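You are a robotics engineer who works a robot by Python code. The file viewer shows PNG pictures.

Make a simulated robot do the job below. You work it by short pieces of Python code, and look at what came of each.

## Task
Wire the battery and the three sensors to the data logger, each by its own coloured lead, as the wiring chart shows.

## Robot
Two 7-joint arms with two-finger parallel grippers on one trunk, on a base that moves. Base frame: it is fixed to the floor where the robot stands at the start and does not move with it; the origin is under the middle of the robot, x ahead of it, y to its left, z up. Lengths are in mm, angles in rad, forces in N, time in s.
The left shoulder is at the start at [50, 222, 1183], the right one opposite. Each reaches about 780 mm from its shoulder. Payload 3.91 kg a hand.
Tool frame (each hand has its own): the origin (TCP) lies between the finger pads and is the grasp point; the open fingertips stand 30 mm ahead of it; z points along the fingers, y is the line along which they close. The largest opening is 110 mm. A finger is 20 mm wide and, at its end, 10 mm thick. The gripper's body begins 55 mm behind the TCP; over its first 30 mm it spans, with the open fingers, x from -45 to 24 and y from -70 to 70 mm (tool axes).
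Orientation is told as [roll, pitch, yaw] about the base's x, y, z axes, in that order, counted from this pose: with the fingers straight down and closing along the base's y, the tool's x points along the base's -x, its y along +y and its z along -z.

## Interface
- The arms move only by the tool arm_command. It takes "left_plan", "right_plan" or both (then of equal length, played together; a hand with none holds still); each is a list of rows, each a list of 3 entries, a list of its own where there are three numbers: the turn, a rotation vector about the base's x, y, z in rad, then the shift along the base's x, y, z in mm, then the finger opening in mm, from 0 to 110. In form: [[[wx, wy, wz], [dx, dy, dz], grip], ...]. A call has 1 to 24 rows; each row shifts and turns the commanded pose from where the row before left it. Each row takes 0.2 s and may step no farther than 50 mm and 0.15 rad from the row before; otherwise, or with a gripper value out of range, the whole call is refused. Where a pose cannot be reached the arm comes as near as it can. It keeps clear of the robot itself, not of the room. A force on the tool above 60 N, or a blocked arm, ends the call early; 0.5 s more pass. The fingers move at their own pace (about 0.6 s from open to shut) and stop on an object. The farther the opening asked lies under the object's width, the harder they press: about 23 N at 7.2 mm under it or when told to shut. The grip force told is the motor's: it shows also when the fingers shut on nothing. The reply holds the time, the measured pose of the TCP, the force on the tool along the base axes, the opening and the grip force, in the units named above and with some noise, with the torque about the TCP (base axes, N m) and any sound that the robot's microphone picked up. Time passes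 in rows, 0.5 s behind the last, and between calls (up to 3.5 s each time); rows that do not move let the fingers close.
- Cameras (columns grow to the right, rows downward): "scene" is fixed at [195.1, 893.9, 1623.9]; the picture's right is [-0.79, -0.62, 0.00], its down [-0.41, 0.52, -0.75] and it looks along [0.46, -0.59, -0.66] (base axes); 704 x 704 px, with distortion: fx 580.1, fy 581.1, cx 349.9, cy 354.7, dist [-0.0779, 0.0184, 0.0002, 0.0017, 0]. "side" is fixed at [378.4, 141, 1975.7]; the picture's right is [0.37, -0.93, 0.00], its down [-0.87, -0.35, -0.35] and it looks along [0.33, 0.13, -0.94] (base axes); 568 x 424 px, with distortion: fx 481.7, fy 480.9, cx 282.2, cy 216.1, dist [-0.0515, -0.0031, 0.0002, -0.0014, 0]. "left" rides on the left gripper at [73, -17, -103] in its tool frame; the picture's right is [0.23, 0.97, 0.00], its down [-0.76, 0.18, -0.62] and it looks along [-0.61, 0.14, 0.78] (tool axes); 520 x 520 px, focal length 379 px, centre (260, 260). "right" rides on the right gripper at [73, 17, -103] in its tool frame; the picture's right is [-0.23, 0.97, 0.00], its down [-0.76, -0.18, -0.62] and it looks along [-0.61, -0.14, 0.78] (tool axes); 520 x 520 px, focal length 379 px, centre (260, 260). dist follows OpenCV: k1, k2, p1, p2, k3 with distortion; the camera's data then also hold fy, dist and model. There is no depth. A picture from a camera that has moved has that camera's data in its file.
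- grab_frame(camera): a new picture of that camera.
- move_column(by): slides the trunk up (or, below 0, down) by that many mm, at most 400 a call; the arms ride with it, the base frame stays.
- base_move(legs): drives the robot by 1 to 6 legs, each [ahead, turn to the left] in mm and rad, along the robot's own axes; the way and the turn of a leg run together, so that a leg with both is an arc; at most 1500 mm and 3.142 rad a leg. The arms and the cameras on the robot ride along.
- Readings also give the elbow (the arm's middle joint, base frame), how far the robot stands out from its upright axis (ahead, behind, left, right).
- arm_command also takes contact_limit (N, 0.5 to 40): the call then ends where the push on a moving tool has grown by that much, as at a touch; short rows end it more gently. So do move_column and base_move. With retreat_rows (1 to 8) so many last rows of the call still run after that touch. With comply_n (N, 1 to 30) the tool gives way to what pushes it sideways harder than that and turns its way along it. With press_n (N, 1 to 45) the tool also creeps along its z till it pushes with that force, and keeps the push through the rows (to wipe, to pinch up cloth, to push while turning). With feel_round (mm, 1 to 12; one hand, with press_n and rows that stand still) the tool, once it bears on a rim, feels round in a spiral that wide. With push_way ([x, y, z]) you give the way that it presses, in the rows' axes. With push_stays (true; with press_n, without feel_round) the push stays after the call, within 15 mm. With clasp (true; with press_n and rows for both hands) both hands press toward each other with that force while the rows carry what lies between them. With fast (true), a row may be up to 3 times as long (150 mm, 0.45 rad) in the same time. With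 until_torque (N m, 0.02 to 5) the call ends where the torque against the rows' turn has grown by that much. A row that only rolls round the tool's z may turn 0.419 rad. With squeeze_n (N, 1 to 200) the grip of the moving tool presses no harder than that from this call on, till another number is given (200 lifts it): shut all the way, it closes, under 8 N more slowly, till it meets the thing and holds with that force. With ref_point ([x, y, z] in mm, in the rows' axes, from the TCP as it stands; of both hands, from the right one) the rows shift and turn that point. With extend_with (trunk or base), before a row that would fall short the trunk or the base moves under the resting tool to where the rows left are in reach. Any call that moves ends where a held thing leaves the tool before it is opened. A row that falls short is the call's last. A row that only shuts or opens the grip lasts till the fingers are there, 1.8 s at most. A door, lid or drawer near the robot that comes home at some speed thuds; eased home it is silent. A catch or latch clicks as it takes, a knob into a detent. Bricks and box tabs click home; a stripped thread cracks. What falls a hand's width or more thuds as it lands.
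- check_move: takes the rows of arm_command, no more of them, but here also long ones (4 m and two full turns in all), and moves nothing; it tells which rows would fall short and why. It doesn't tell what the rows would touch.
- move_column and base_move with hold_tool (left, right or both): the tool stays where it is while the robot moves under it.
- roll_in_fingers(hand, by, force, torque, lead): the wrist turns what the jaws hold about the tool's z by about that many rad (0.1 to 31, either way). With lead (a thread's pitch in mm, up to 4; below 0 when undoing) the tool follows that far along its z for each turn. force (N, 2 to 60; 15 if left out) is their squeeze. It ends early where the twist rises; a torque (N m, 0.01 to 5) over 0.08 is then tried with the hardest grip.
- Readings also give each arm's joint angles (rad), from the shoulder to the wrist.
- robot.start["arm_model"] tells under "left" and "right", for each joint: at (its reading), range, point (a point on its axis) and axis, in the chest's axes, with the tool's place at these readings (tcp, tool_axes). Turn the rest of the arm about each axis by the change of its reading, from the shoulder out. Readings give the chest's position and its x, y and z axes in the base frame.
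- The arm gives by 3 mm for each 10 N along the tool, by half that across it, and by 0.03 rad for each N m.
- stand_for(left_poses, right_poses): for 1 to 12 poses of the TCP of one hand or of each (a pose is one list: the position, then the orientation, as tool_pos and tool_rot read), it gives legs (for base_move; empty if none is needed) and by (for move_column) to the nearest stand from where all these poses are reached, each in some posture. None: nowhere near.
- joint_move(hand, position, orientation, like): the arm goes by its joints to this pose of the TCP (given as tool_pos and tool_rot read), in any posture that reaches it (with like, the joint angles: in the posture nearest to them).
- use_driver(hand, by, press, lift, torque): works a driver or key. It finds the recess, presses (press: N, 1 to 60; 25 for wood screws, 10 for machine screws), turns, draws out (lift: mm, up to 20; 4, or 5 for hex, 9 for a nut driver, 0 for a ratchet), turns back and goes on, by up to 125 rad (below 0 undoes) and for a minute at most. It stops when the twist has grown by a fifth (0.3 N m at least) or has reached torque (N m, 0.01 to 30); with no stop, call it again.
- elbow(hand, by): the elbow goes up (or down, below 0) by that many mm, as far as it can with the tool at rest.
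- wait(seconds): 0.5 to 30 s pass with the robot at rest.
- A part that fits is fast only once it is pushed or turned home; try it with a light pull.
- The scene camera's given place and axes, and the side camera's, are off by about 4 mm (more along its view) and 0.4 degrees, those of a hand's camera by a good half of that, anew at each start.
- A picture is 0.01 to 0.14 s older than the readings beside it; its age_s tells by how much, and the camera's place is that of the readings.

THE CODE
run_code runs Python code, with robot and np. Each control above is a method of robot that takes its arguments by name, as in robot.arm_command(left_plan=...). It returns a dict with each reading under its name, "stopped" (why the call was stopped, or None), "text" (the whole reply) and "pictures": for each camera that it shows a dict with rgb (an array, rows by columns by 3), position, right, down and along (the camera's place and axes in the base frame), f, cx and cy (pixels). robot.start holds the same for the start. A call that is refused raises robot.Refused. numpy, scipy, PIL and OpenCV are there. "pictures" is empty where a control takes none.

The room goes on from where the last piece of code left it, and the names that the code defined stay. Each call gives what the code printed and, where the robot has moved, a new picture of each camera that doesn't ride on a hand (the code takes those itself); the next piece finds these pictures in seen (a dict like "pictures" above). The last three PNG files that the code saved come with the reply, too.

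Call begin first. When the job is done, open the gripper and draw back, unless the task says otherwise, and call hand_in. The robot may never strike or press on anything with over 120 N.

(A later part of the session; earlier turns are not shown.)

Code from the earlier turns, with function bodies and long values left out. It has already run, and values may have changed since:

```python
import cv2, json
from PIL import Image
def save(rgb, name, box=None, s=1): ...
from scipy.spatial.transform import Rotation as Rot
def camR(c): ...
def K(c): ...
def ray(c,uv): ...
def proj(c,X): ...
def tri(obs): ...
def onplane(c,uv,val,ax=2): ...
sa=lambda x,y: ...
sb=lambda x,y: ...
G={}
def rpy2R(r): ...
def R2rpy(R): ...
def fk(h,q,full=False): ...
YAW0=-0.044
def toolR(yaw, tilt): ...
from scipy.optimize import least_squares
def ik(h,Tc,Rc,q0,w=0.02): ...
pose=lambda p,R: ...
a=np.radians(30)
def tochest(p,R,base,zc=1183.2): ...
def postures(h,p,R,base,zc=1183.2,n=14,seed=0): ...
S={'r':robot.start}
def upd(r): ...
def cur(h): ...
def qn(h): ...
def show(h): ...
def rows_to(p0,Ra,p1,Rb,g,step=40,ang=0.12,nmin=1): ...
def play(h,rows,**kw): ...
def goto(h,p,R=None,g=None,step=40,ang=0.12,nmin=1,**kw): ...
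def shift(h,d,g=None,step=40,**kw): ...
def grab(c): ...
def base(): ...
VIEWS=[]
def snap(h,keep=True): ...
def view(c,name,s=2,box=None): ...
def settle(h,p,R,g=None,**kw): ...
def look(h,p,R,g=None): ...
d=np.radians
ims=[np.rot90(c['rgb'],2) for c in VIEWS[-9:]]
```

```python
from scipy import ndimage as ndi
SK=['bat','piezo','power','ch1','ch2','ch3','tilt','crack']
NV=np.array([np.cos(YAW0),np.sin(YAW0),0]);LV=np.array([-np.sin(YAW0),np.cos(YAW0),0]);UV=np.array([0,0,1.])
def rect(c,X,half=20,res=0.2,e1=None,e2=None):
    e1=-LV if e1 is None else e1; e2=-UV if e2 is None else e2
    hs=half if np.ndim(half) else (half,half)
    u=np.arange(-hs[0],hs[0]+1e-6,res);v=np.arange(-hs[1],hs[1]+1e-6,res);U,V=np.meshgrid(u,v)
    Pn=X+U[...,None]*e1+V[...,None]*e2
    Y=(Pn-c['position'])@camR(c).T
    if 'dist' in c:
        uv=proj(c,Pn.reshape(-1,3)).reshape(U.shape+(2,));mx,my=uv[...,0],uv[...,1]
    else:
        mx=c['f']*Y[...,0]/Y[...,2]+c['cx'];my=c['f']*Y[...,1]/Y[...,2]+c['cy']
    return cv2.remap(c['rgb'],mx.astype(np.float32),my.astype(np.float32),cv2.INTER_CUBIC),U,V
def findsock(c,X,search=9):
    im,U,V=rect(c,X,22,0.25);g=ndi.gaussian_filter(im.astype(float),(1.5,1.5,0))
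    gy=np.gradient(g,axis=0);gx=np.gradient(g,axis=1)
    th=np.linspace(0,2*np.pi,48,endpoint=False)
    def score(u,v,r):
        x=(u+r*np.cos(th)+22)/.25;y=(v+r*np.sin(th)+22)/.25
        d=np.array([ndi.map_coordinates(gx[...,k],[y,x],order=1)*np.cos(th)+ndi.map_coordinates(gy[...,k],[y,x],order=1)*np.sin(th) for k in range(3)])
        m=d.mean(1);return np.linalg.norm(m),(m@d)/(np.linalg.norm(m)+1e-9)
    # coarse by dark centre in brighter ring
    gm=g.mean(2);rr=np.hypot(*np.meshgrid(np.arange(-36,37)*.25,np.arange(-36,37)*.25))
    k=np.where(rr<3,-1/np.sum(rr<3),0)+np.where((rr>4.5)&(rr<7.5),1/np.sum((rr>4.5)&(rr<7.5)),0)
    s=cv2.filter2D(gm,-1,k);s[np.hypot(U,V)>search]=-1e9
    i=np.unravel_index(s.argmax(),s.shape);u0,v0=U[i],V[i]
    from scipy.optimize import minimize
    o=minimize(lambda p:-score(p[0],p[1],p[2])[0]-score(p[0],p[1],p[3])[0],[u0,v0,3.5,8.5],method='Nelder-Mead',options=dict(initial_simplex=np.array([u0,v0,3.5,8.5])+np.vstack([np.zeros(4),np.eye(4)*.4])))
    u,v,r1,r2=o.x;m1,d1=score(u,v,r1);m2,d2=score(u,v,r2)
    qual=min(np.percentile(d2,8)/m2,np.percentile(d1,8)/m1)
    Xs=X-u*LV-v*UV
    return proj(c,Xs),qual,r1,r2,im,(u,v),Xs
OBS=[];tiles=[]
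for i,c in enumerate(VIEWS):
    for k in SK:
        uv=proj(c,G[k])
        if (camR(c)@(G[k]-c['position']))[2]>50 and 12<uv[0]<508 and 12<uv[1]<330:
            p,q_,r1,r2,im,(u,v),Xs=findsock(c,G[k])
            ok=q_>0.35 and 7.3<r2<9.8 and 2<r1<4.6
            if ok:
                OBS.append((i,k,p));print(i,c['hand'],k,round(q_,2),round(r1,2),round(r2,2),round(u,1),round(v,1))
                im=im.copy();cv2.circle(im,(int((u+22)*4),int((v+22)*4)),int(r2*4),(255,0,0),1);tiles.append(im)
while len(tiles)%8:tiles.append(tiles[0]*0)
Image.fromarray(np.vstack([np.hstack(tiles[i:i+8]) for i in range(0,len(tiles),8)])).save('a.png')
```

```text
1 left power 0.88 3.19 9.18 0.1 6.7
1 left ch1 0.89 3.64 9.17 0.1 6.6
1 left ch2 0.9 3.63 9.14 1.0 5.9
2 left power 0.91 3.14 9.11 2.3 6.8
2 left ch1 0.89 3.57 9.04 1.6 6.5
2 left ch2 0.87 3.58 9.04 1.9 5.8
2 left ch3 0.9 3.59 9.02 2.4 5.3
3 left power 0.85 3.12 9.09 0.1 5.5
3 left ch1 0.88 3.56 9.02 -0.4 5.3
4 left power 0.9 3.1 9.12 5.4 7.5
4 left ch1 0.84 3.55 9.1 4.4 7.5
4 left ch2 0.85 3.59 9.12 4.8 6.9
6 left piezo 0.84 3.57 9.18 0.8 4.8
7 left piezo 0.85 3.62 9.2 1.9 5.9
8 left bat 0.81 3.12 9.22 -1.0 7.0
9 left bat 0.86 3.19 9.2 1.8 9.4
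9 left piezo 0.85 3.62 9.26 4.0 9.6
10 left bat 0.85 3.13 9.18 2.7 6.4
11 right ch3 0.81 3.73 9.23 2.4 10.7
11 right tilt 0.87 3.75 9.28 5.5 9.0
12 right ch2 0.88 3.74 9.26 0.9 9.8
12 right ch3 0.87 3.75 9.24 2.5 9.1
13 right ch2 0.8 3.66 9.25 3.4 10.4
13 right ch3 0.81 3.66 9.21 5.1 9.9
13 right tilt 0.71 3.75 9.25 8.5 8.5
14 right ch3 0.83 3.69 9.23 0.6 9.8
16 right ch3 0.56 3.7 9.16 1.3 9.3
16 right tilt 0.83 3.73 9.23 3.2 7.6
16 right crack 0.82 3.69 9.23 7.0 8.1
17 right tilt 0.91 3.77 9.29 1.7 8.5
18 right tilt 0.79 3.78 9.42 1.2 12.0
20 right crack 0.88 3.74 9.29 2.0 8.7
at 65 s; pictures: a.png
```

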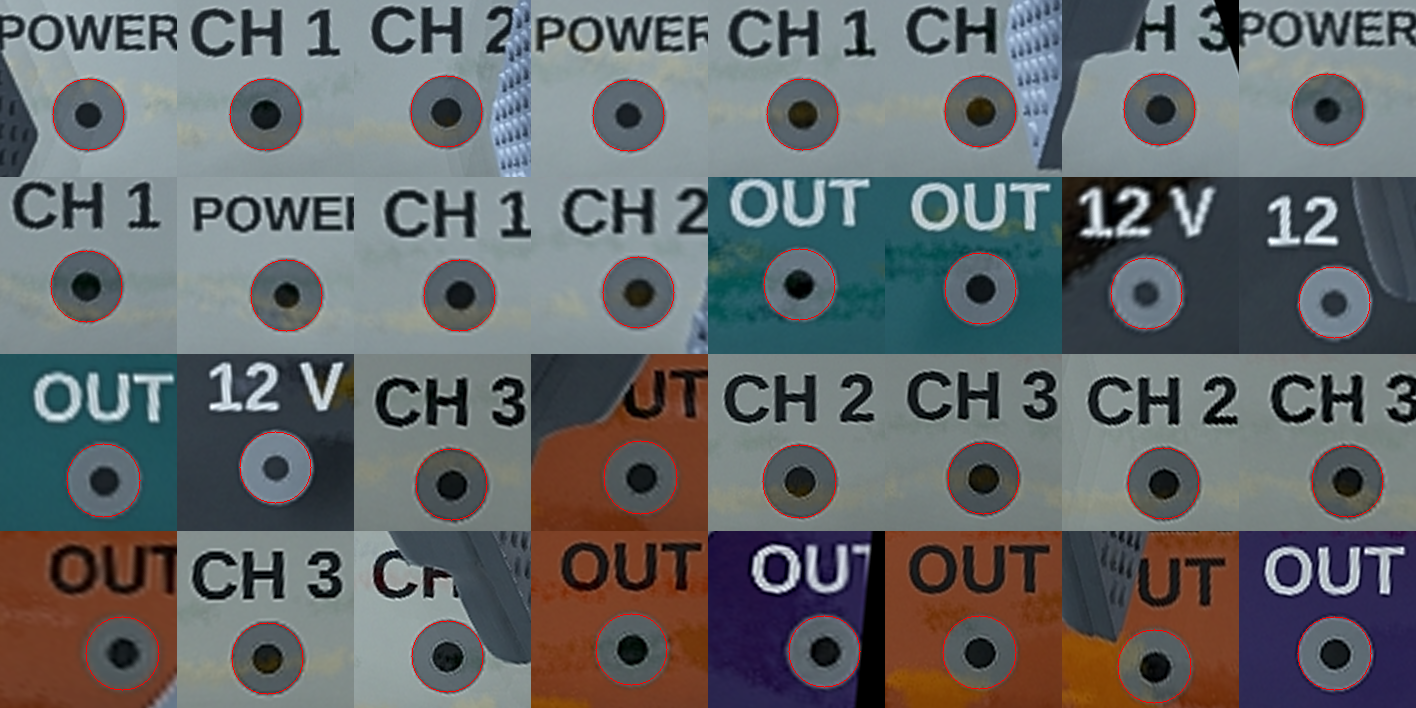

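```python
CAL={'left':np.zeros(6),'right':np.zeros(6)}
def corr(c,x=None):
    if x is None:x=CAL[c['hand']]
    R=camR(c);d=dict(c)
    d['position']=np.array(c['position'])+R.T@x[:3]
    Rn=Rot.from_rotvec(x[3:]).as_matrix()@R
    d['right'],d['down'],d['along']=Rn;return d
def pp(c,X):
    Y=camR(c)@(X-c['position']);return np.array([c['f']*Y[0]/Y[2]+c['cx'],c['f']*Y[1]/Y[2]+c['cy']])
def bundle(line=True):
    def f(x):
        cal={'left':x[:6],'right':x[6:12]};P=dict(zip(SK,x[12:36].reshape(8,3)))
        cc=[corr(c,cal[c['hand']]) for c in VIEWS]
        r=[(pp(cc[i],P[k])-p)/0.4 for i,k,p in OBS]
        r+= [x[:3]/3,x[3:6]/0.005,x[6:9]/3,x[9:12]/0.005]
        if line:
            Q=x[12:36].reshape(8,3);r.append((Q[:,2]-Q[:,2].mean())/0.1)
        return np.concatenate(r)
    x0=np.r_[np.zeros(12),np.concatenate([G[k] for k in SK])]
    s=least_squares(f,x0,loss='soft_l1',x_scale=np.r_[[1]*3,[.003]*3,[1]*3,[.003]*3,[1]*24])
    cov=np.linalg.inv(s.jac.T@s.jac);sd=np.sqrt(np.diag(cov))
    print('rms px',np.sqrt(np.mean(s.fun[:2*len(OBS)]**2))*.4,len(OBS))
    print('left',s.x[:3],np.degrees(s.x[3:6]),sd[:3]);print('right',s.x[6:9],np.degrees(s.x[9:12]),sd[6:9])
    for j,k in enumerate(SK):print(k,s.x[12+3*j:15+3*j],sd[12+3*j:15+3*j])
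    return s
s=bundle(False)
CAL={'left':s.x[:6],'right':s.x[6:12]};SO=dict(zip(SK,s.x[12:36].reshape(8,3)))
OBS=[]
for i,c in enumerate(VIEWS):
    c=corr(c)
    for k in SK:
        uv=proj(c,SO[k])
        if (camR(c)@(SO[k]-c['position']))[2]>50 and 12<uv[0]<508 and 12<uv[1]<330:
            p,q_,r1,r2,im,(u,v),Xs=findsock(c,SO[k],3)
            if q_>0.5 and 8.3<r2<9.8 and 2.5<r1<4.2: OBS.append((i,k,p))
s=bundle(False);s=bundle(True)
CAL={'left':s.x[:6],'right':s.x[6:12]};SO=dict(zip(SK,s.x[12:36].reshape(8,3)))
Q=np.array([SO[k] for k in SK]);pf=np.polyfit(Q[:,1],Q[:,0],1);print(pf,Q[:,0]-np.polyval(pf,Q[:,1]))
for h in CAL:
    o=np.array([c['tR'].T@(c['position']-c['tp']) for c in VIEWS if c['hand']==h]);print(h,o.mean(0),o.std(0))
    w=Rot.from_matrix([camR(c)@c['tR'] for c in VIEWS if c['hand']==h]);print(w.mean().as_matrix(),(w*w.mean().inv()).as_rotvec().std(0)*1000)
print([(i,k,np.round(e*.4,1)) for (i,k,p),e in zip(OBS,s.fun[:2*len(OBS)].reshape(-1,2))])
```

```text
rms px 0.5581811826432592 32
left [ 2.37 -1.19 -1.77] [ 0.12 -0.31 -0.06] [1.28 1.21 1.  ]
right [ 3.04  0.57 -1.36] [ 0.2  -0.13 -0.16] [1.09 1.36 0.75]
bat [900.48 658.68 904.61] [1.15 0.74 1.31]
piezo [896.28 499.37 902.83] [0.8  0.71 1.3 ]
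power [888.48 354.09 903.39] [0.51 0.75 1.26]
ch1 [886.37 289.62 903.07] [0.45 0.71 1.22]
ch2 [884.32 231.74 902.84] [0.83 0.67 1.25]
ch3 [882.52 173.39 902.26] [0.57 0.69 1.21]
tilt [875.88  28.82 902.36] [0.94 0.74 1.16]
crack [ 868.   -131.19  903.14] [0.96 0.72 1.32]
rms px 0.581553499497623 44
left [ 4.38 -0.72 -2.58] [ 0.22  0.27 -0.06] [1.07 0.96 0.78]
right [ 2.68  0.22 -2.38] [ 0.55 -0.06 -0.3 ] [1.05 1.12 0.55]
bat [902.02 658.33 904.96] [0.91 0.67 0.88]
piezo [895.33 498.96 904.2 ] [0.54 0.59 0.7 ]
power [888.41 354.1  904.43] [0.51 0.63 0.71]
ch1 [885.75 289.32 904.3 ] [0.44 0.55 0.73]
ch2 [883.92 231.03 903.78] [0.42 0.57 0.77]
ch3 [881.85 172.67 903.43] [0.38 0.56 0.77]
tilt [874.43  28.71 904.04] [0.68 0.57 0.84]
crack [ 868.63 -131.92  903.87] [0.76 0.58 0.89]
rms px 0.6093024068095962 44
left [ 4.43 -0.35 -2.48] [0.2  0.26 0.03] [1.04 0.98 0.72]
right [ 2.91  1.08 -2.58] [ 0.48 -0.08 -0.31] [0.97 1.07 0.6 ]
bat [902.94 658.58 904.45] [0.61 0.64 0.7 ]
piezo [895.47 499.02 904.41] [0.46 0.6  0.7 ]
power [888.68 354.17 904.45] [0.44 0.64 0.7 ]
ch1 [886.02 289.35 904.44] [0.37 0.58 0.7 ]
ch2 [883.81 231.24 904.41] [0.33 0.61 0.7 ]
ch3 [881.64 172.96 904.37] [0.36 0.58 0.71]
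tilt [874.78  28.77 904.43] [0.52 0.53 0.7 ]
crack [ 868.83 -131.7   904.42] [0.56 0.58 0.7 ]
[  0.04 873.92] [ 0.57 -0.   -0.53 -0.4  -0.09  0.25 -0.38  0.6 ]
left [  72.61  -17.24 -104.67] [1.   0.79 0.57]
[[ 0.23  0.97 -0.  ]
 [-0.76  0.18 -0.62]
 [-0.61  0.14  0.78]] [1.24 1.49 1.39]
right [  73.33   15.64 -102.57] [0.66 0.58 0.71]
[[-0.23  0.97 -0.  ]
 [-0.76 -0.18 -0.62]
 [-0.61 -0.14  0.78]] [1.14 1.38 1.42]
[(0, 'power', array([-0.3, -0.1])), (0, 'ch1', array([-0.3, -0. ])), (0, 'ch2', array([-0.3,  0.1])), (0, 'ch3', array([-0.5,  0.3])), (1, 'power', array([-1.6, -0.1])), (1, 'ch1', array([-1.7,  0. ])), (1, 'ch2', array([-1.4,  0.2])), (2, 'power', array([ 1.5, -0.1])), (2, 'ch1', array([ 1. , -0.2])), (2, 'ch2', array([ 0.5, -0.2])), (2, 'ch3', array([ 0.1, -0.1])), (3, 'power', array([ 1. , -0.3])), (3, 'ch1', array([ 0.6, -0.4])), (4, 'power', array([0.6, 0.4])), (4, 'ch1', array([0.2, 0.3])), (4, 'ch2', array([0.1, 0.3])), (5, 'piezo', array([-0. ,  0.9])), (5, 'power', array([-0.4,  0. ])), (5, 'ch1', array([-0.1,  0.1])), (6, 'piezo', array([0.6, 0.2])), (7, 'piezo', array([-0.2, -0.2])), (8, 'bat', array([-0.9, -0.5])), (9, 'bat', array([0.3, 0. ])), (9, 'piezo', array([-0.1, -0. ])), (10, 'bat', array([ 0.1, -0.2])), (11, 'ch2', array([-0.6,  0.6])), (11, 'ch3', array([-0.6,  0.8])), (11, 'tilt', array([0. , 0.2])), (12, 'ch2', array([-0.9, -0.3])), (12, 'ch3', array([-0.9, -0.1])), (13, 'ch2', array([ 0.5, -1.2])), (13, 'ch3', array([ 0.1, -0.9])), (13, 'tilt', array([-0.4, -0.9])), (14, 'ch2', array([0.3, 0.8])), (14, 'ch3', array([0.3, 1.3])), (15, 'ch2', array([ 0.7, -0.9])), (15, 'ch3', array([ 0.4, -0.5])), (16, 'ch3', array([0.3, 0.7])), (16, 'tilt', array([0.5, 0.5])), (17, 'tilt', array([ 0.9, -0.5])), (18, 'tilt', array([-1.1, -0.1])), (18, 'crack',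 array([0. , 0.2])), (19, 'tilt', array([-1.1,  0.3])), (20, 'crack', array([ 0. , -0.1]))]
at 65 s; pictures: none, as the robot has not moved
```

```python
YAW0=-np.arctan(pf[0]);print(YAW0)
NV=np.array([np.cos(YAW0),np.sin(YAW0),0]);LV=np.array([-np.sin(YAW0),np.cos(YAW0),0])
EX=np.array([1.,0,0]);EY=np.array([0,1.,0])
def grid(im,hs,res,step=10):
    im=im.copy()
    for t in np.arange(-hs[0]//step*step,hs[0]+1,step):
        x=int(round((t+hs[0])/res));cv2.line(im,(x,0),(x,12),(255,0,0),1);cv2.putText(im,str(int(t)),(x-10,24),0,.35,(200,0,0),1)
    for t in np.arange(-hs[1]//step*step,hs[1]+1,step):
        y=int(round((t+hs[1])/res));cv2.line(im,(0,y),(12,y),(255,0,0),1);cv2.putText(im,str(int(t)),(14,y+4),0,.35,(200,0,0),1)
    cx,cy=int(hs[0]/res),int(hs[1]/res);cv2.drawMarker(im,(cx,cy),(255,0,255),cv2.MARKER_CROSS,14,1)
    return im
tiles=[]
for i in [14,15,16,17,18,19]:
    im,U,V=rect(corr(VIEWS[i]),np.array([827,35,866.]),(50,25),0.15,-EY,-EX);tiles.append(grid(im,(50,25),.15))
Image.fromarray(np.vstack([np.hstack(tiles[i:i+2]) for i in (0,2,4)])).save('a.png')
```

```text
-0.04316806407704538
at 65 s; pictures: a.png
```

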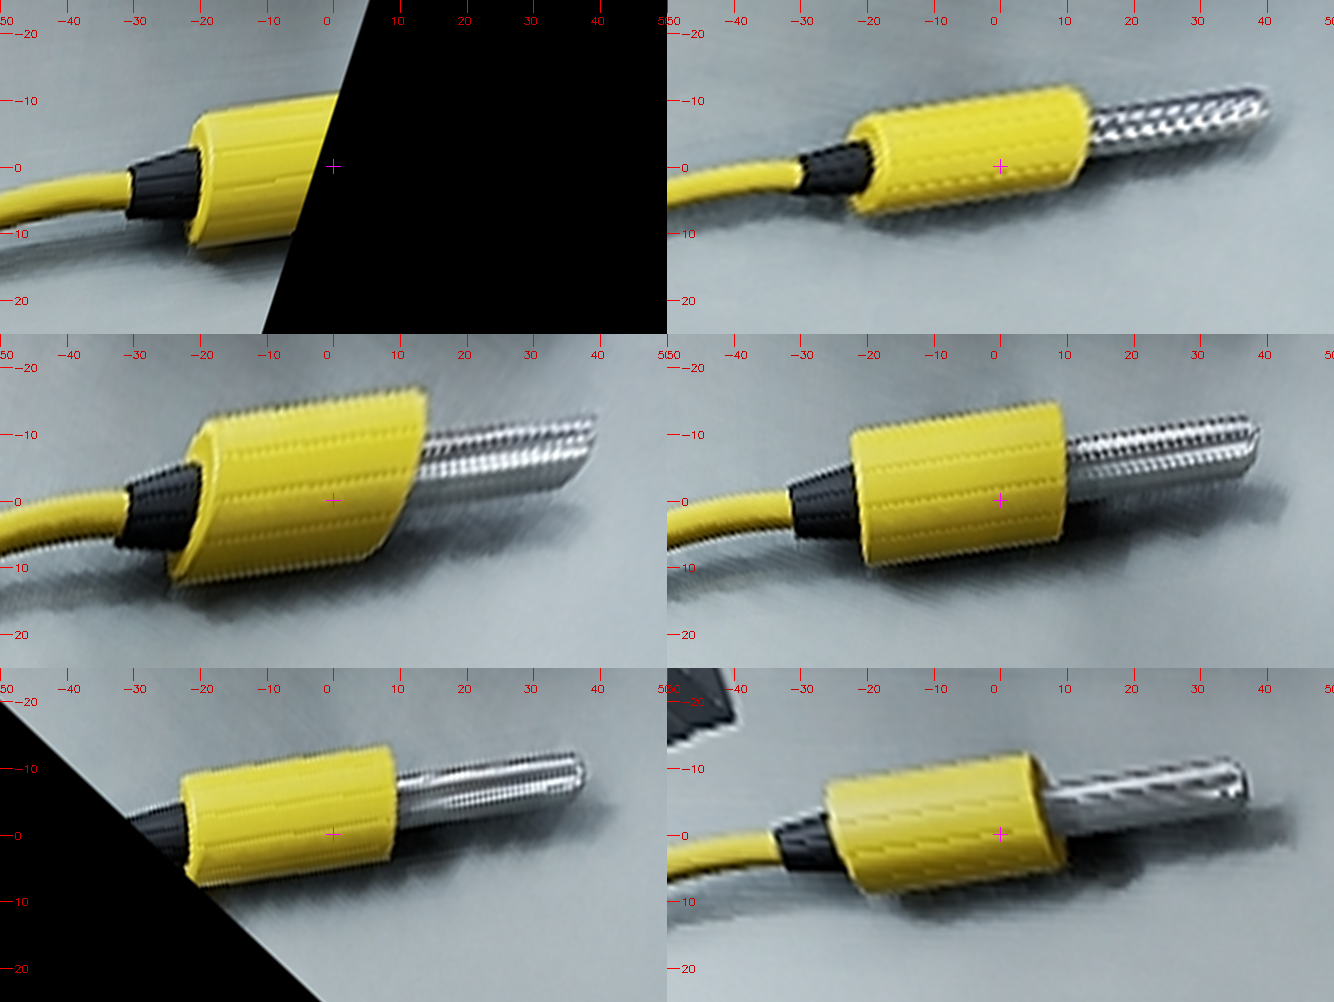

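```python
ZT=859.4;ZP=866.4
def facex(y): return np.polyval(pf,y)
BOXES=[(603,714,969,100),(454,544,960,90),(137,389,977,110),(-17,74,959,90),(-177,-87,960,90)]
def boxpts(x,y,z,n=6):
    g=np.stack(np.meshgrid(np.linspace(*x,n),np.linspace(*y,n*2),np.linspace(*z,n),indexing='ij'),-1).reshape(-1,3);return g
def clear(h,p,R,g):
    s=-1 if h=='left' else 1
    parts={'fing':np.vstack([boxpts((-10,10),(k*g/2,k*(g/2+11)),(0,30),3) for k in(1,-1)]+[boxpts((-10,10),(k*g/2,k*(g/2+17)),(-55,0),4) for k in(1,-1)]),
      'body':np.vstack([boxpts((-45,24),(-70,70),(-85,-55)),boxpts((-55,45),(-70,70),(-135,-85))]),'cam':boxpts((53,95),(s*17-22,s*17+22),(-125,-82),3)}
    out={}
    for k,Pn in parts.items():
        W=Pn@R.T+p;dm=1e9
        for y0,y1,zt,dp in BOXES:
            n=W[:,0]-facex(W[:,1])
            for (a0,a1,z1) in [(0,dp,zt),(25,dp-20,zt+(32 if zt!=977 else 0))]:
                D=np.stack([np.maximum(a0-n,n-a1),np.maximum(y0-W[:,1],W[:,1]-y1),W[:,2]-z1],1)
                dd=np.where(D.max(1)>0,np.linalg.norm(np.maximum(D,0),axis=1),D.max(1));dm=min(dm,dd.min())
        out[k]=(round(float(dm),1),round(float(W[:,2].min()-ZT),1))
    return out
OFF={h:np.array([c['tR'].T@(c['position']-c['tp']) for c in VIEWS if c['hand']==h]).mean(0) for h in CAL}
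RCT={h:Rot.from_matrix([camR(c)@c['tR'] for c in VIEWS if c['hand']==h]).mean().as_matrix() for h in CAL}
def snap2(h,keep=False):
    # fuse the tool reading with the camera's pose, apply the calibration
    c=snap(h,keep);Rc=RCT[h].T@camR(c);pc=c['position']-Rc@OFF[h]
    R=Rot.from_matrix([Rc,c['tR']]).mean().as_matrix();p=(pc+c['tp'])/2
    d=dict(c);d['position']=p+R@OFF[h];d['right'],d['down'],d['along']=RCT[h]@R.T
    d=corr(d);d['tp'],d['tR']=p,R;return d
def colprob(rgb,col):
    f=rgb.astype(float)+4;r,g,b=f[...,0],f[...,1],f[...,2];m=f.max(2)
    s={'y':(np.minimum(r,g)-b)/m,'g':(g-np.maximum(r,b*0.9))/m,'r':(r-np.maximum(g,b))/m,'b':(b-r)/m-0.18}[col]
    return np.clip((s-0.08)/0.22,0,1)
def cylpts(c0,ax,s0,s1,r,n=24):
    e1=np.cross(ax,UV);e1/=np.linalg.norm(e1);e2=np.cross(e1,ax);th=np.linspace(0,2*np.pi,n,endpoint=False)
    ring=r*(np.cos(th)[:,None]*e1+np.sin(th)[:,None]*e2)
    return np.vstack([c0+ax*s0+ring,c0+ax*s1+ring])
def hull(c,Pn): return cv2.convexHull(proj(c,Pn).astype(np.float32))[:,0]
def axv(yaw,pit=0): return np.array([np.cos(yaw)*np.cos(pit),np.sin(yaw)*np.cos(pit),np.sin(pit)])
PINL={'y':30,'g':30,'b':30,'r':9.5};PINR={'y':3.17,'g':3.17,'b':3.17,'r':2.75}
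def overlay(c,c0,ax,col,name,s=6,pad=30,extra=[]):
    hs=[hull(c,cylpts(c0,ax,-15,15,7)),hull(c,cylpts(c0,ax,15,15+PINL[col],PINR[col])),hull(c,cylpts(c0,ax,-25,-15,3))]
    al=np.vstack(hs+[np.atleast_2d(proj(c,e)) for e in extra]);H,W=c['rgb'].shape[:2]
    x0,y0=np.maximum(al.min(0)-pad,0).astype(int);x1,y1=np.minimum(al.max(0)+pad,[W,H]).astype(int)
    im=cv2.resize(c['rgb'][y0:y1,x0:x1],None,fx=s,fy=s,interpolation=cv2.INTER_CUBIC);raw=im.copy()
    T=lambda u:np.round((np.array(u)-[x0,y0]+.5)*s-.5).astype(np.int32)
    for hh in hs: cv2.polylines(im,[T(hh)],True,(255,0,255),1,cv2.LINE_AA)
    for e in extra: cv2.drawMarker(im,tuple(map(int,T(proj(c,e)))),(255,0,0),cv2.MARKER_CROSS,14,1)
    o=np.hstack([np.rot90(raw,2),np.rot90(im,2)])
    if name: Image.fromarray(o).save(name)
    return o
def fitplug(c,col,xy,yaw,srch=14):
    from scipy.optimize import minimize
    pr=colprob(c['rgb'],col)-0.5;s=4;big=cv2.resize(pr,None,fx=s,fy=s,interpolation=cv2.INTER_LINEAR)
    def sc(x):
        hh=(hull(c,cylpts(np.array([x[0],x[1],ZP]),axv(x[2]),-15,15,7))+.5)*s-.5
        x0,y0=np.clip(hh.min(0)-2,0,big.shape[0]-2).astype(int);x1,y1=np.clip(hh.max(0)+3,1,big.shape[0]).astype(int)
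        if x1<=x0 or y1<=y0:return 0
        m=np.zeros((y1-y0,x1-x0),np.uint8);cv2.fillConvexPoly(m,np.round((hh-[x0,y0])*16).astype(np.int32),255,cv2.LINE_AA,4)
        return -(big[y0:y1,x0:x1]*m).sum()/255
    best=min(([xy[0]+i,xy[1]+j,yaw+k] for i in np.linspace(-srch,srch,9) for j in np.linspace(-srch,srch,9) for k in(-.3,0,.3)),key=sc)
    o=minimize(sc,best,method='Nelder-Mead',options=dict(initial_simplex=np.array(best)+np.vstack([np.zeros(3),np.diag([2,2,.15])]),xatol=.003,fatol=.5))
    return np.array([o.x[0],o.x[1],ZP]),o.x[2]
PL={}
PL['yR']=fitplug(corr(VIEWS[17]),'y',(829,41),-1.45);print(PL['yR'],fitplug(corr(VIEWS[15]),'y',(829,41),-1.45),fitplug(corr(VIEWS[19]),'y',(829,41),-1.45))
PL['yL']=fitplug(corr(VIEWS[8]),'y',(740,641),1.7);PL['gL']=fitplug(corr(VIEWS[9]),'g',(795,570),1.5);PL['gR']=fitplug(corr(VIEWS[18]),'g',(758,-39),-1.6);print(PL)
TILT=d(25);FWD=12.0
def pickpose(c0,yaw,z,tl=TILT,fwd=FWD):
    p=c0-axv(yaw)*fwd;p[2]=z;return p,toolR(yaw,tl)
p,R=pickpose(*PL['yL'],935);print(clear('left',p,R,40),clear('left',p-[0,0,44],R,40))
goto('right',[700,-60,1050],toolR(YAW0,a))
goto('left',p+[0,0,50],R,40);show('left')
goto('left',p,R);upd(robot.wait(seconds=.5));show('left');c=snap2('left')
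PL['yL']=fitplug(c,'y',PL['yL'][0],PL['yL'][1]);print(PL['yL']);overlay(c,PL['yL'][0],axv(PL['yL'][1]),'y','a.png');view(c,'b.png')
```

```text
(array([828.46,  41.32, 866.4 ]), np.float64(-1.4255422066043364)) (array([829.16,  40.31, 866.4 ]), np.float64(-1.425060635374679)) (array([827.68,  42.75, 866.4 ]), np.float64(-1.4341770344244675))
{'yR': (array([828.46,  41.32, 866.4 ]), np.float64(-1.4255422066043364)), 'yL': (array([739.29, 643.25, 866.4 ]), np.float64(1.699358756000388)), 'gL': (array([796.42, 570.65, 866.4 ]), np.float64(1.5047672969662687)), 'gR': (array([759.27, -38.95, 866.4 ]), np.float64(-1.6315875336760544))}
{'fing': (118.9, 44.2), 'body': (84.1, 115.3), 'cam': (101.7, 109.8)} {'fing': (118.3, 0.2), 'body': (78.0, 71.3), 'cam': (98.2, 65.8)}
left t 69.5 pos [741.4, 631.8, 982.3] rot [0.0, -0.44, 1.701] F [-0.6, 0.7, 0.1] M [0.01, 0.01, 0.02] open 39.6 gf 0.0 
   q [1.454, 0.852, -1.632, 1.328, -1.957, 1.681, -0.908] el [492.7, 678.2, 1202.4]
left t 70.7 pos [740.1, 630.3, 935.6] rot [-0.005, -0.433, 1.701] F [-0.9, -0.5, 0.5] M [-0.01, 0.03, 0.01] open 39.6 gf 0.0 
   q [1.391, 0.829, -1.684, 1.292, -1.967, 1.571, -0.878] el [501.5, 672.0, 1186.4]
(array([795.44, 660.85, 866.4 ]), np.float64(-0.20069334810222803))
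at 71 s; pictures: scene, side, a.png, b.png
```

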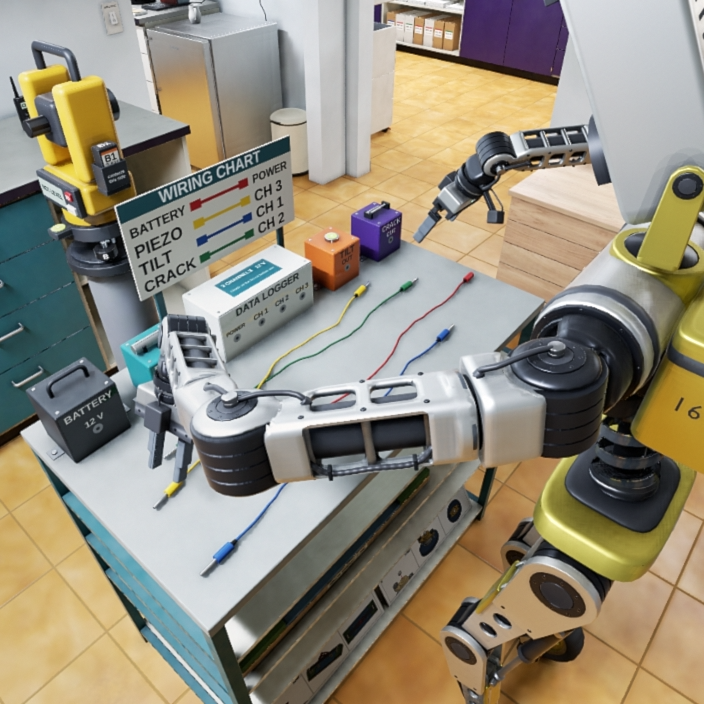

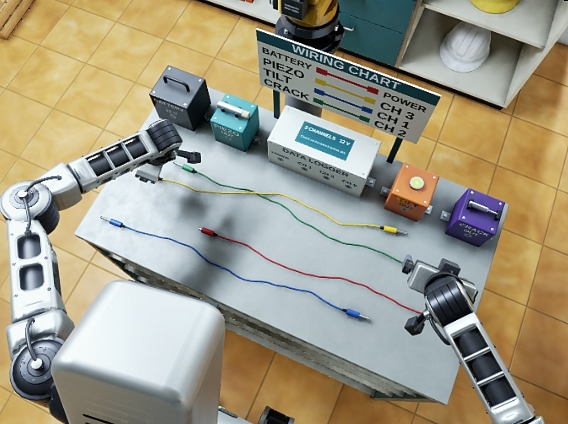

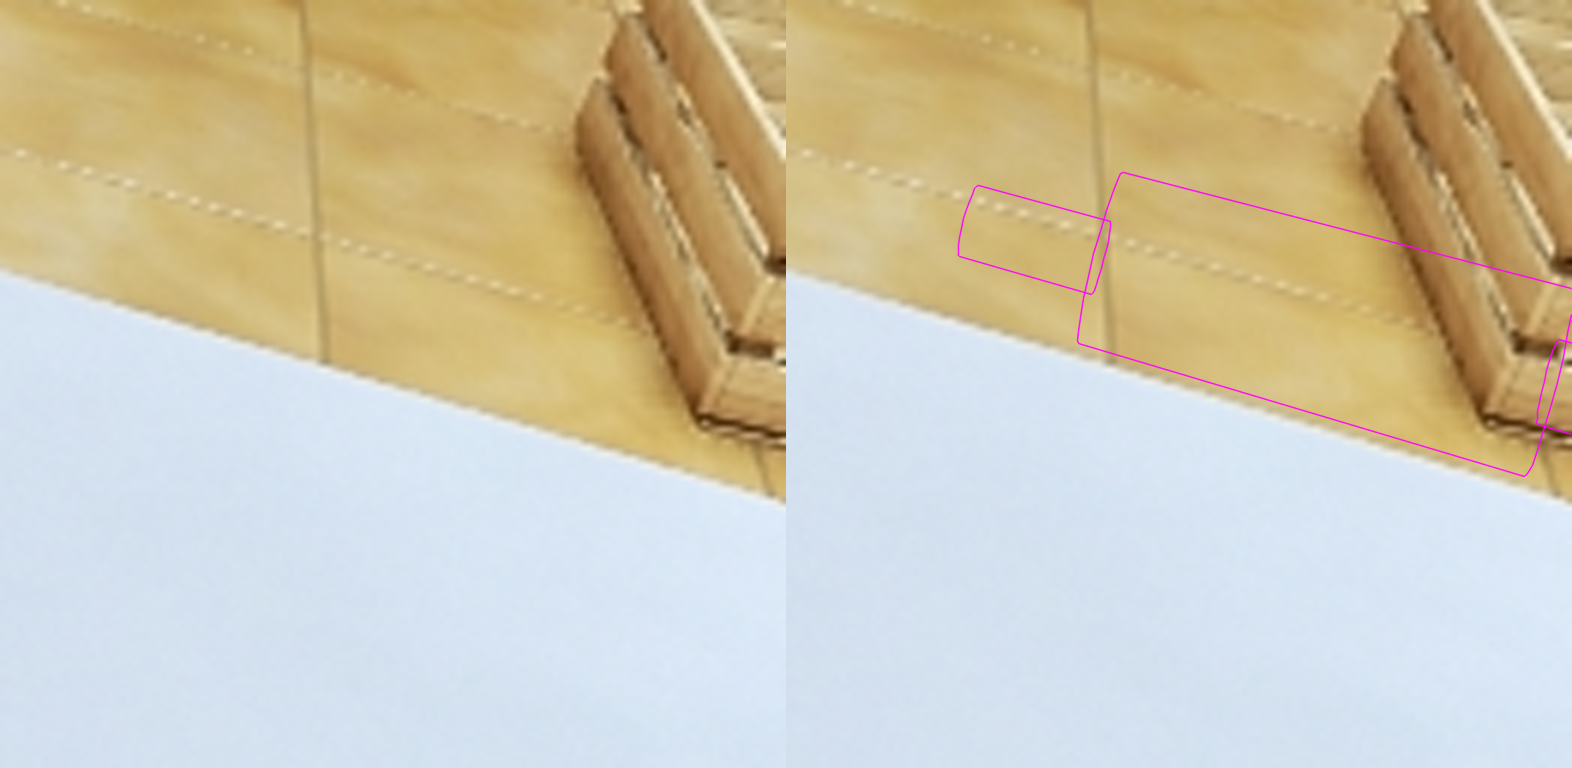

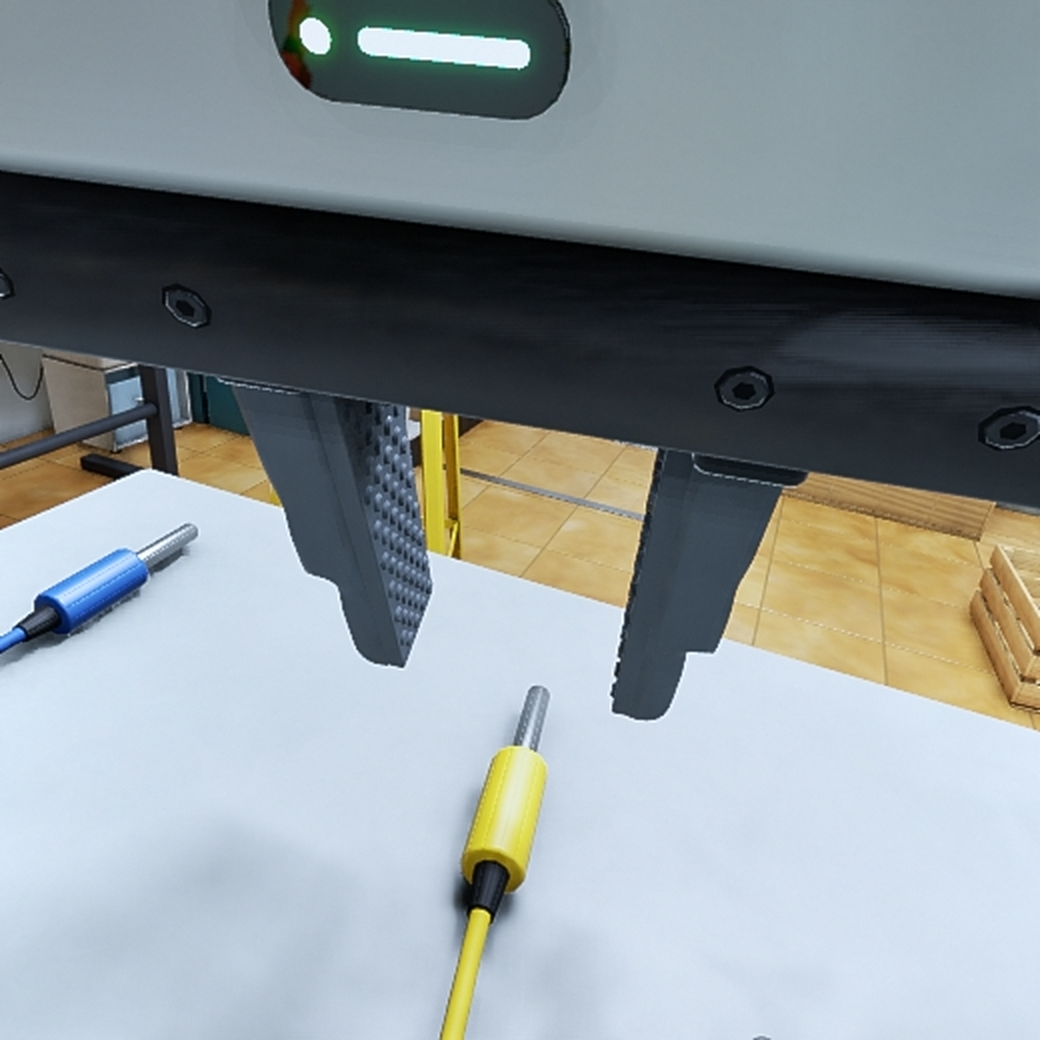

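```python
_colprob=colprob
def tablemask(c):
    v,u=np.mgrid[:520,:520];D=np.stack([(u-c['cx'])/c['f'],(v-c['cy'])/c['f'],np.ones_like(u)],-1)@camR(c)
    t=(ZT-c['position'][2])/np.minimum(D[...,2],-1e-6);X=c['position']+D*t[...,None]
    return (X[...,1]<735)&(X[...,1]>-205)&(X[...,0]>515)&(X[...,0]<facex(X[...,1])-3)
def fitplug(c,col,xy,yaw,srch=10):
    from scipy.optimize import minimize
    pr=colprob(c['rgb'],col)*tablemask(c)-0.5;s=4;big=cv2.resize(pr,None,fx=s,fy=s,interpolation=cv2.INTER_LINEAR)
    def sc(x):
        hh=(hull(c,cylpts(np.array([x[0],x[1],ZP]),axv(x[2]),-15,15,7))+.5)*s-.5
        x0,y0=np.clip(hh.min(0)-2,0,big.shape[0]-2).astype(int);x1,y1=np.clip(hh.max(0)+3,1,big.shape[0]).astype(int)
        if x1<=x0 or y1<=y0:return 0
        m=np.zeros((y1-y0,x1-x0),np.uint8);cv2.fillConvexPoly(m,np.round((hh-[x0,y0])*16).astype(np.int32),255,cv2.LINE_AA,4)
        return -(big[y0:y1,x0:x1]*m).sum()/255
    best=min(([xy[0]+i,xy[1]+j,yaw+k] for i in np.linspace(-srch,srch,9) for j in np.linspace(-srch,srch,9) for k in(-.3,0,.3)),key=sc)
    o=minimize(sc,best,method='Nelder-Mead',options=dict(initial_simplex=np.array(best)+np.vstack([np.zeros(3),np.diag([2,2,.15])]),xatol=.003,fatol=.5))
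    return np.array([o.x[0],o.x[1],ZP]),o.x[2]
PL['yL']=fitplug(c,'y',(739.3,643.2),1.7);print(PL['yL'])
def fingpts(c,g): return [c['tp']+c['tR']@np.array([x,k*g/2,z]) for x in(10,-10) for k in(1,-1) for z in (30,0)]
overlay(c,PL['yL'][0],axv(PL['yL'][1]),'y','a.png',s=4,extra=fingpts(c,39.6))
PL['bL']=fitplug(c,'b',(596,670),1.55);print(PL['bL']);overlay(c,PL['bL'][0],axv(PL['bL'][1]),'b','b.png',s=5)
```

```text
(array([795.52, 662.8 , 866.4 ]), np.float64(-3.151065037552688))
(array([624.54, 699.84, 866.4 ]), np.float64(2.144793210617215))
at 71 s; pictures: b.png
```

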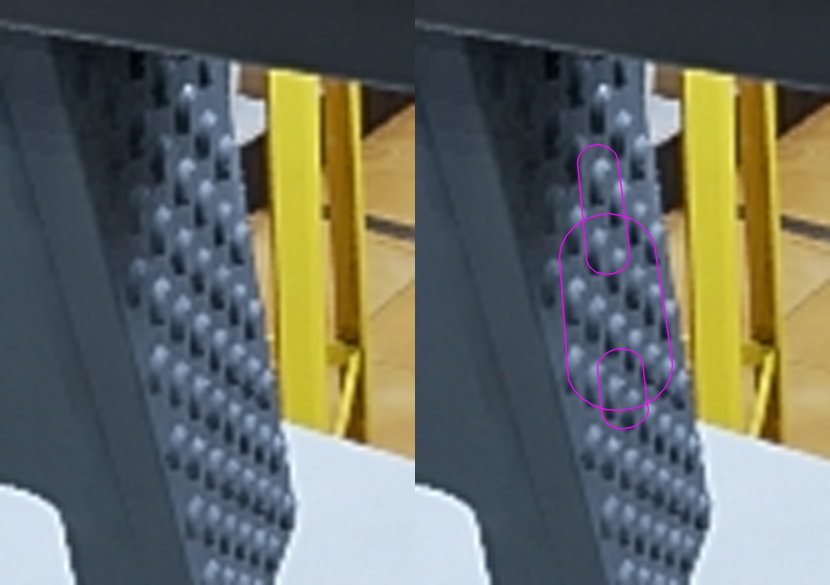

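```python
def snap2(h,keep=False):
    c=snap(h,keep);Rc=camR(c).T@RCT[h];pc=c['position']-Rc@OFF[h]
    R=Rot.from_matrix([Rc,c['tR']]).mean().as_matrix();p=(pc+c['tp'])/2
    assert np.linalg.norm(pc-c['tp'])<5,(pc,c['tp'])
    d=dict(c);d['position']=p+R@OFF[h];d['right'],d['down'],d['along']=RCT[h]@R.T
    d=corr(d);d['tp'],d['tR']=p,R;return d
c=snap2('left')
PL['yL']=fitplug(c,'y',(739.3,643.2),1.7);print(PL['yL'])
overlay(c,PL['yL'][0],axv(PL['yL'][1]),'y','a.png',s=4,extra=fingpts(c,39.6))
PL['bL']=fitplug(c,'b',(596,670),1.55);print(PL['bL']);overlay(c,PL['bL'][0],axv(PL['bL'][1]),'b','b.png',s=5);
```

```text
(array([738.12, 637.13, 866.4 ]), np.float64(1.7110262791560746))
(array([596.12, 664.61, 866.4 ]), np.float64(1.6199163486462949))
at 71 s; pictures: a.png, b.png
```

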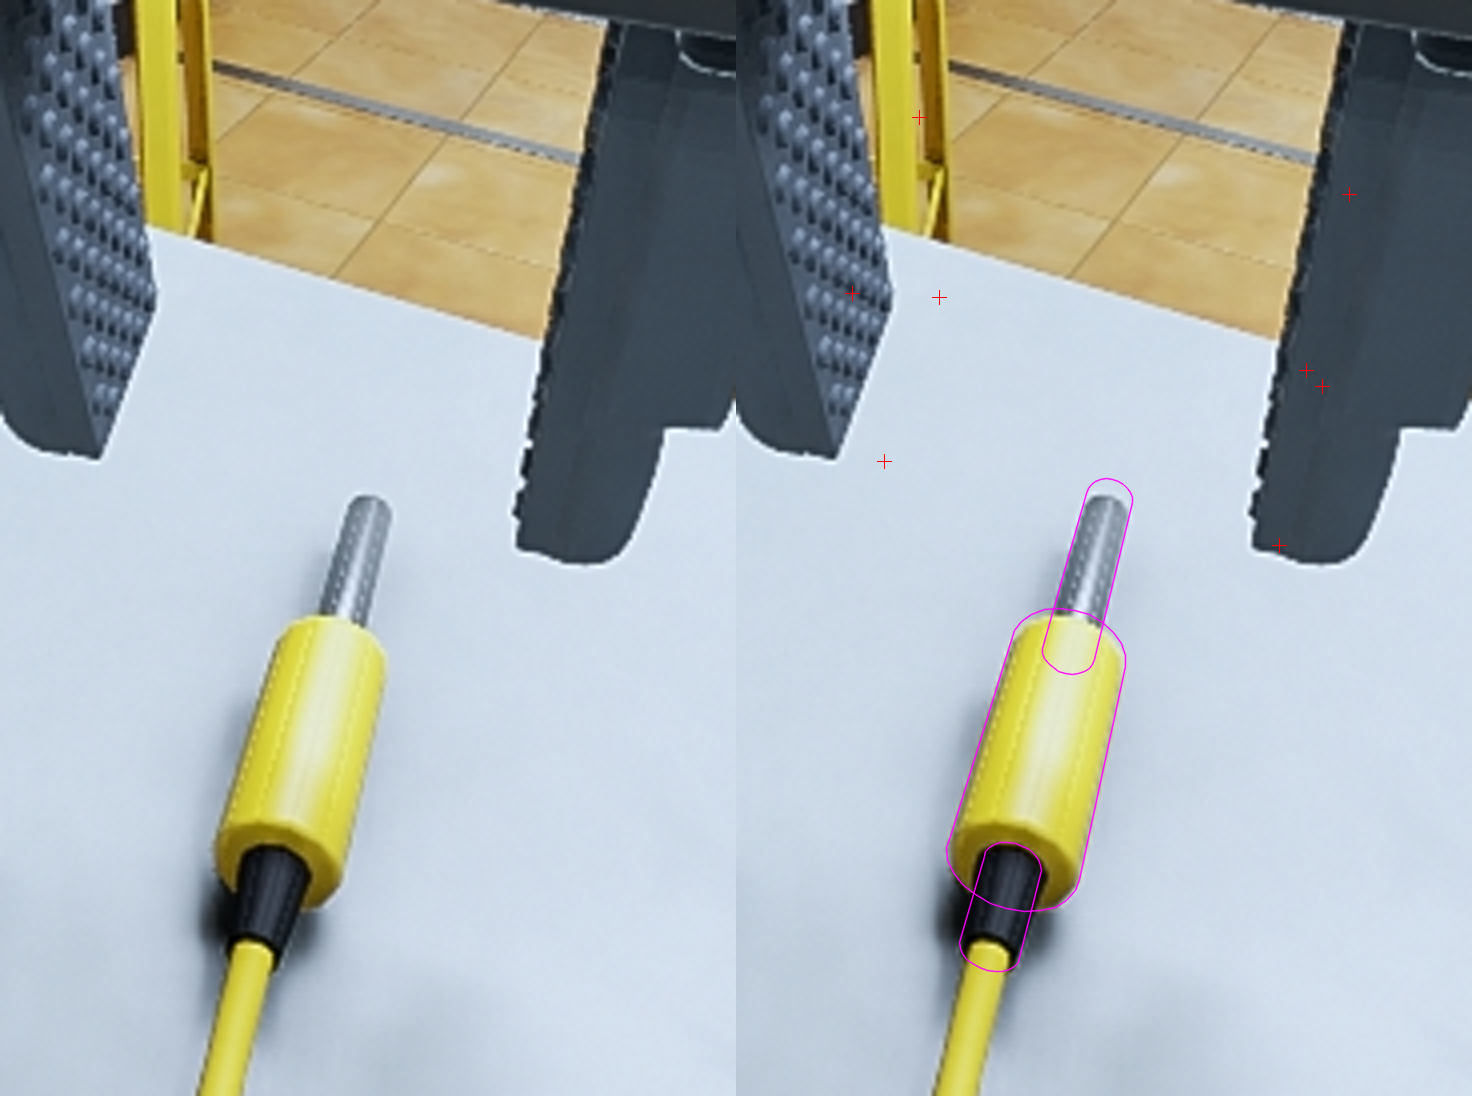

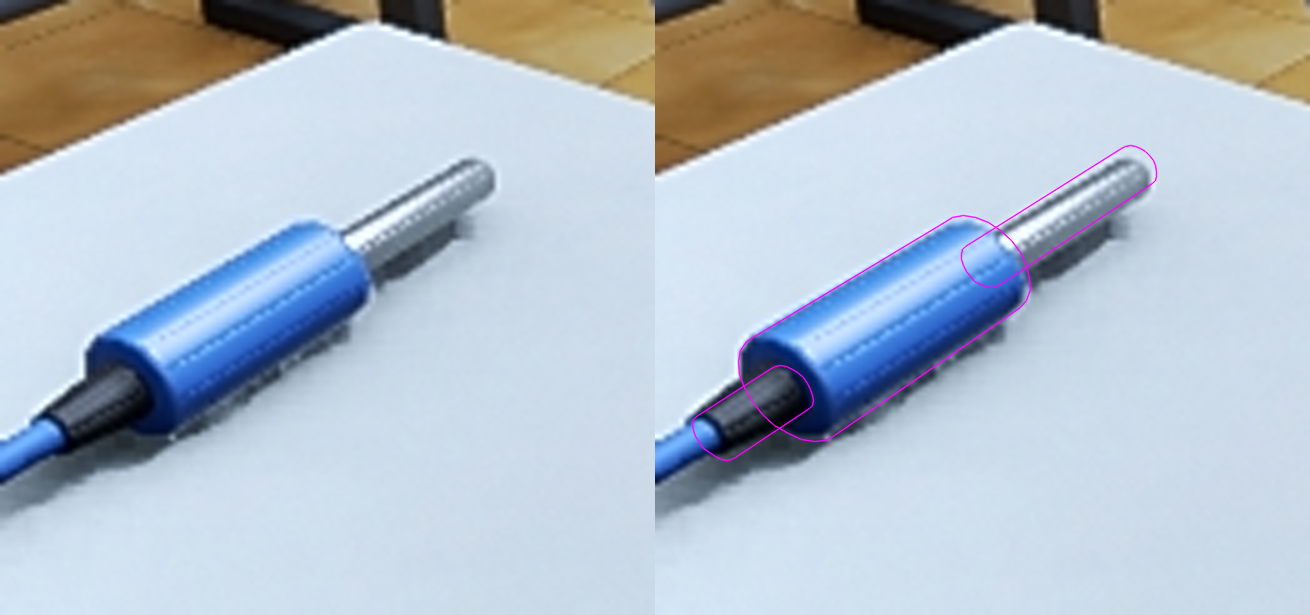

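```python
cL40=snap('left',False)
def crop(c,u,v,r=16,s=12):
    im=cv2.resize(np.ascontiguousarray(np.rot90(c['rgb'],2))[v-r:v+r,u-r:u+r],None,fx=s,fy=s,interpolation=cv2.INTER_CUBIC)
    for t in range(-r,r):
        if (u+t)%5==0: x=int((t+r+.5)*s);cv2.line(im,(x,0),(x,2*r*s),(255,0,0),1);cv2.putText(im,str(u+t),(x+1,12),0,.4,(255,255,0),1)
        if (v+t)%5==0: y=int((t+r+.5)*s);cv2.line(im,(0,y),(2*r*s,y),(255,0,0),1);cv2.putText(im,str(v+t),(0,y-2),0,.4,(255,255,0),1)
    return im
T=[crop(VIEWS[8],120,314),crop(VIEWS[8],139,280),crop(VIEWS[1],401,374),crop(VIEWS[8],402,328),
   crop(cL40,202,332),crop(cL40,216,293),crop(cL40,306,355),crop(VIEWS[8],372,195),
   crop(VIEWS[18],401,317),crop(VIEWS[18],381,283),crop(VIEWS[12],114,382),crop(VIEWS[12],114,335)]
Image.fromarray(np.vstack([np.hstack(T[i:i+4]) for i in (0,4,8)])).save('a.png')
```

```text
at 71 s; pictures: a.png
```

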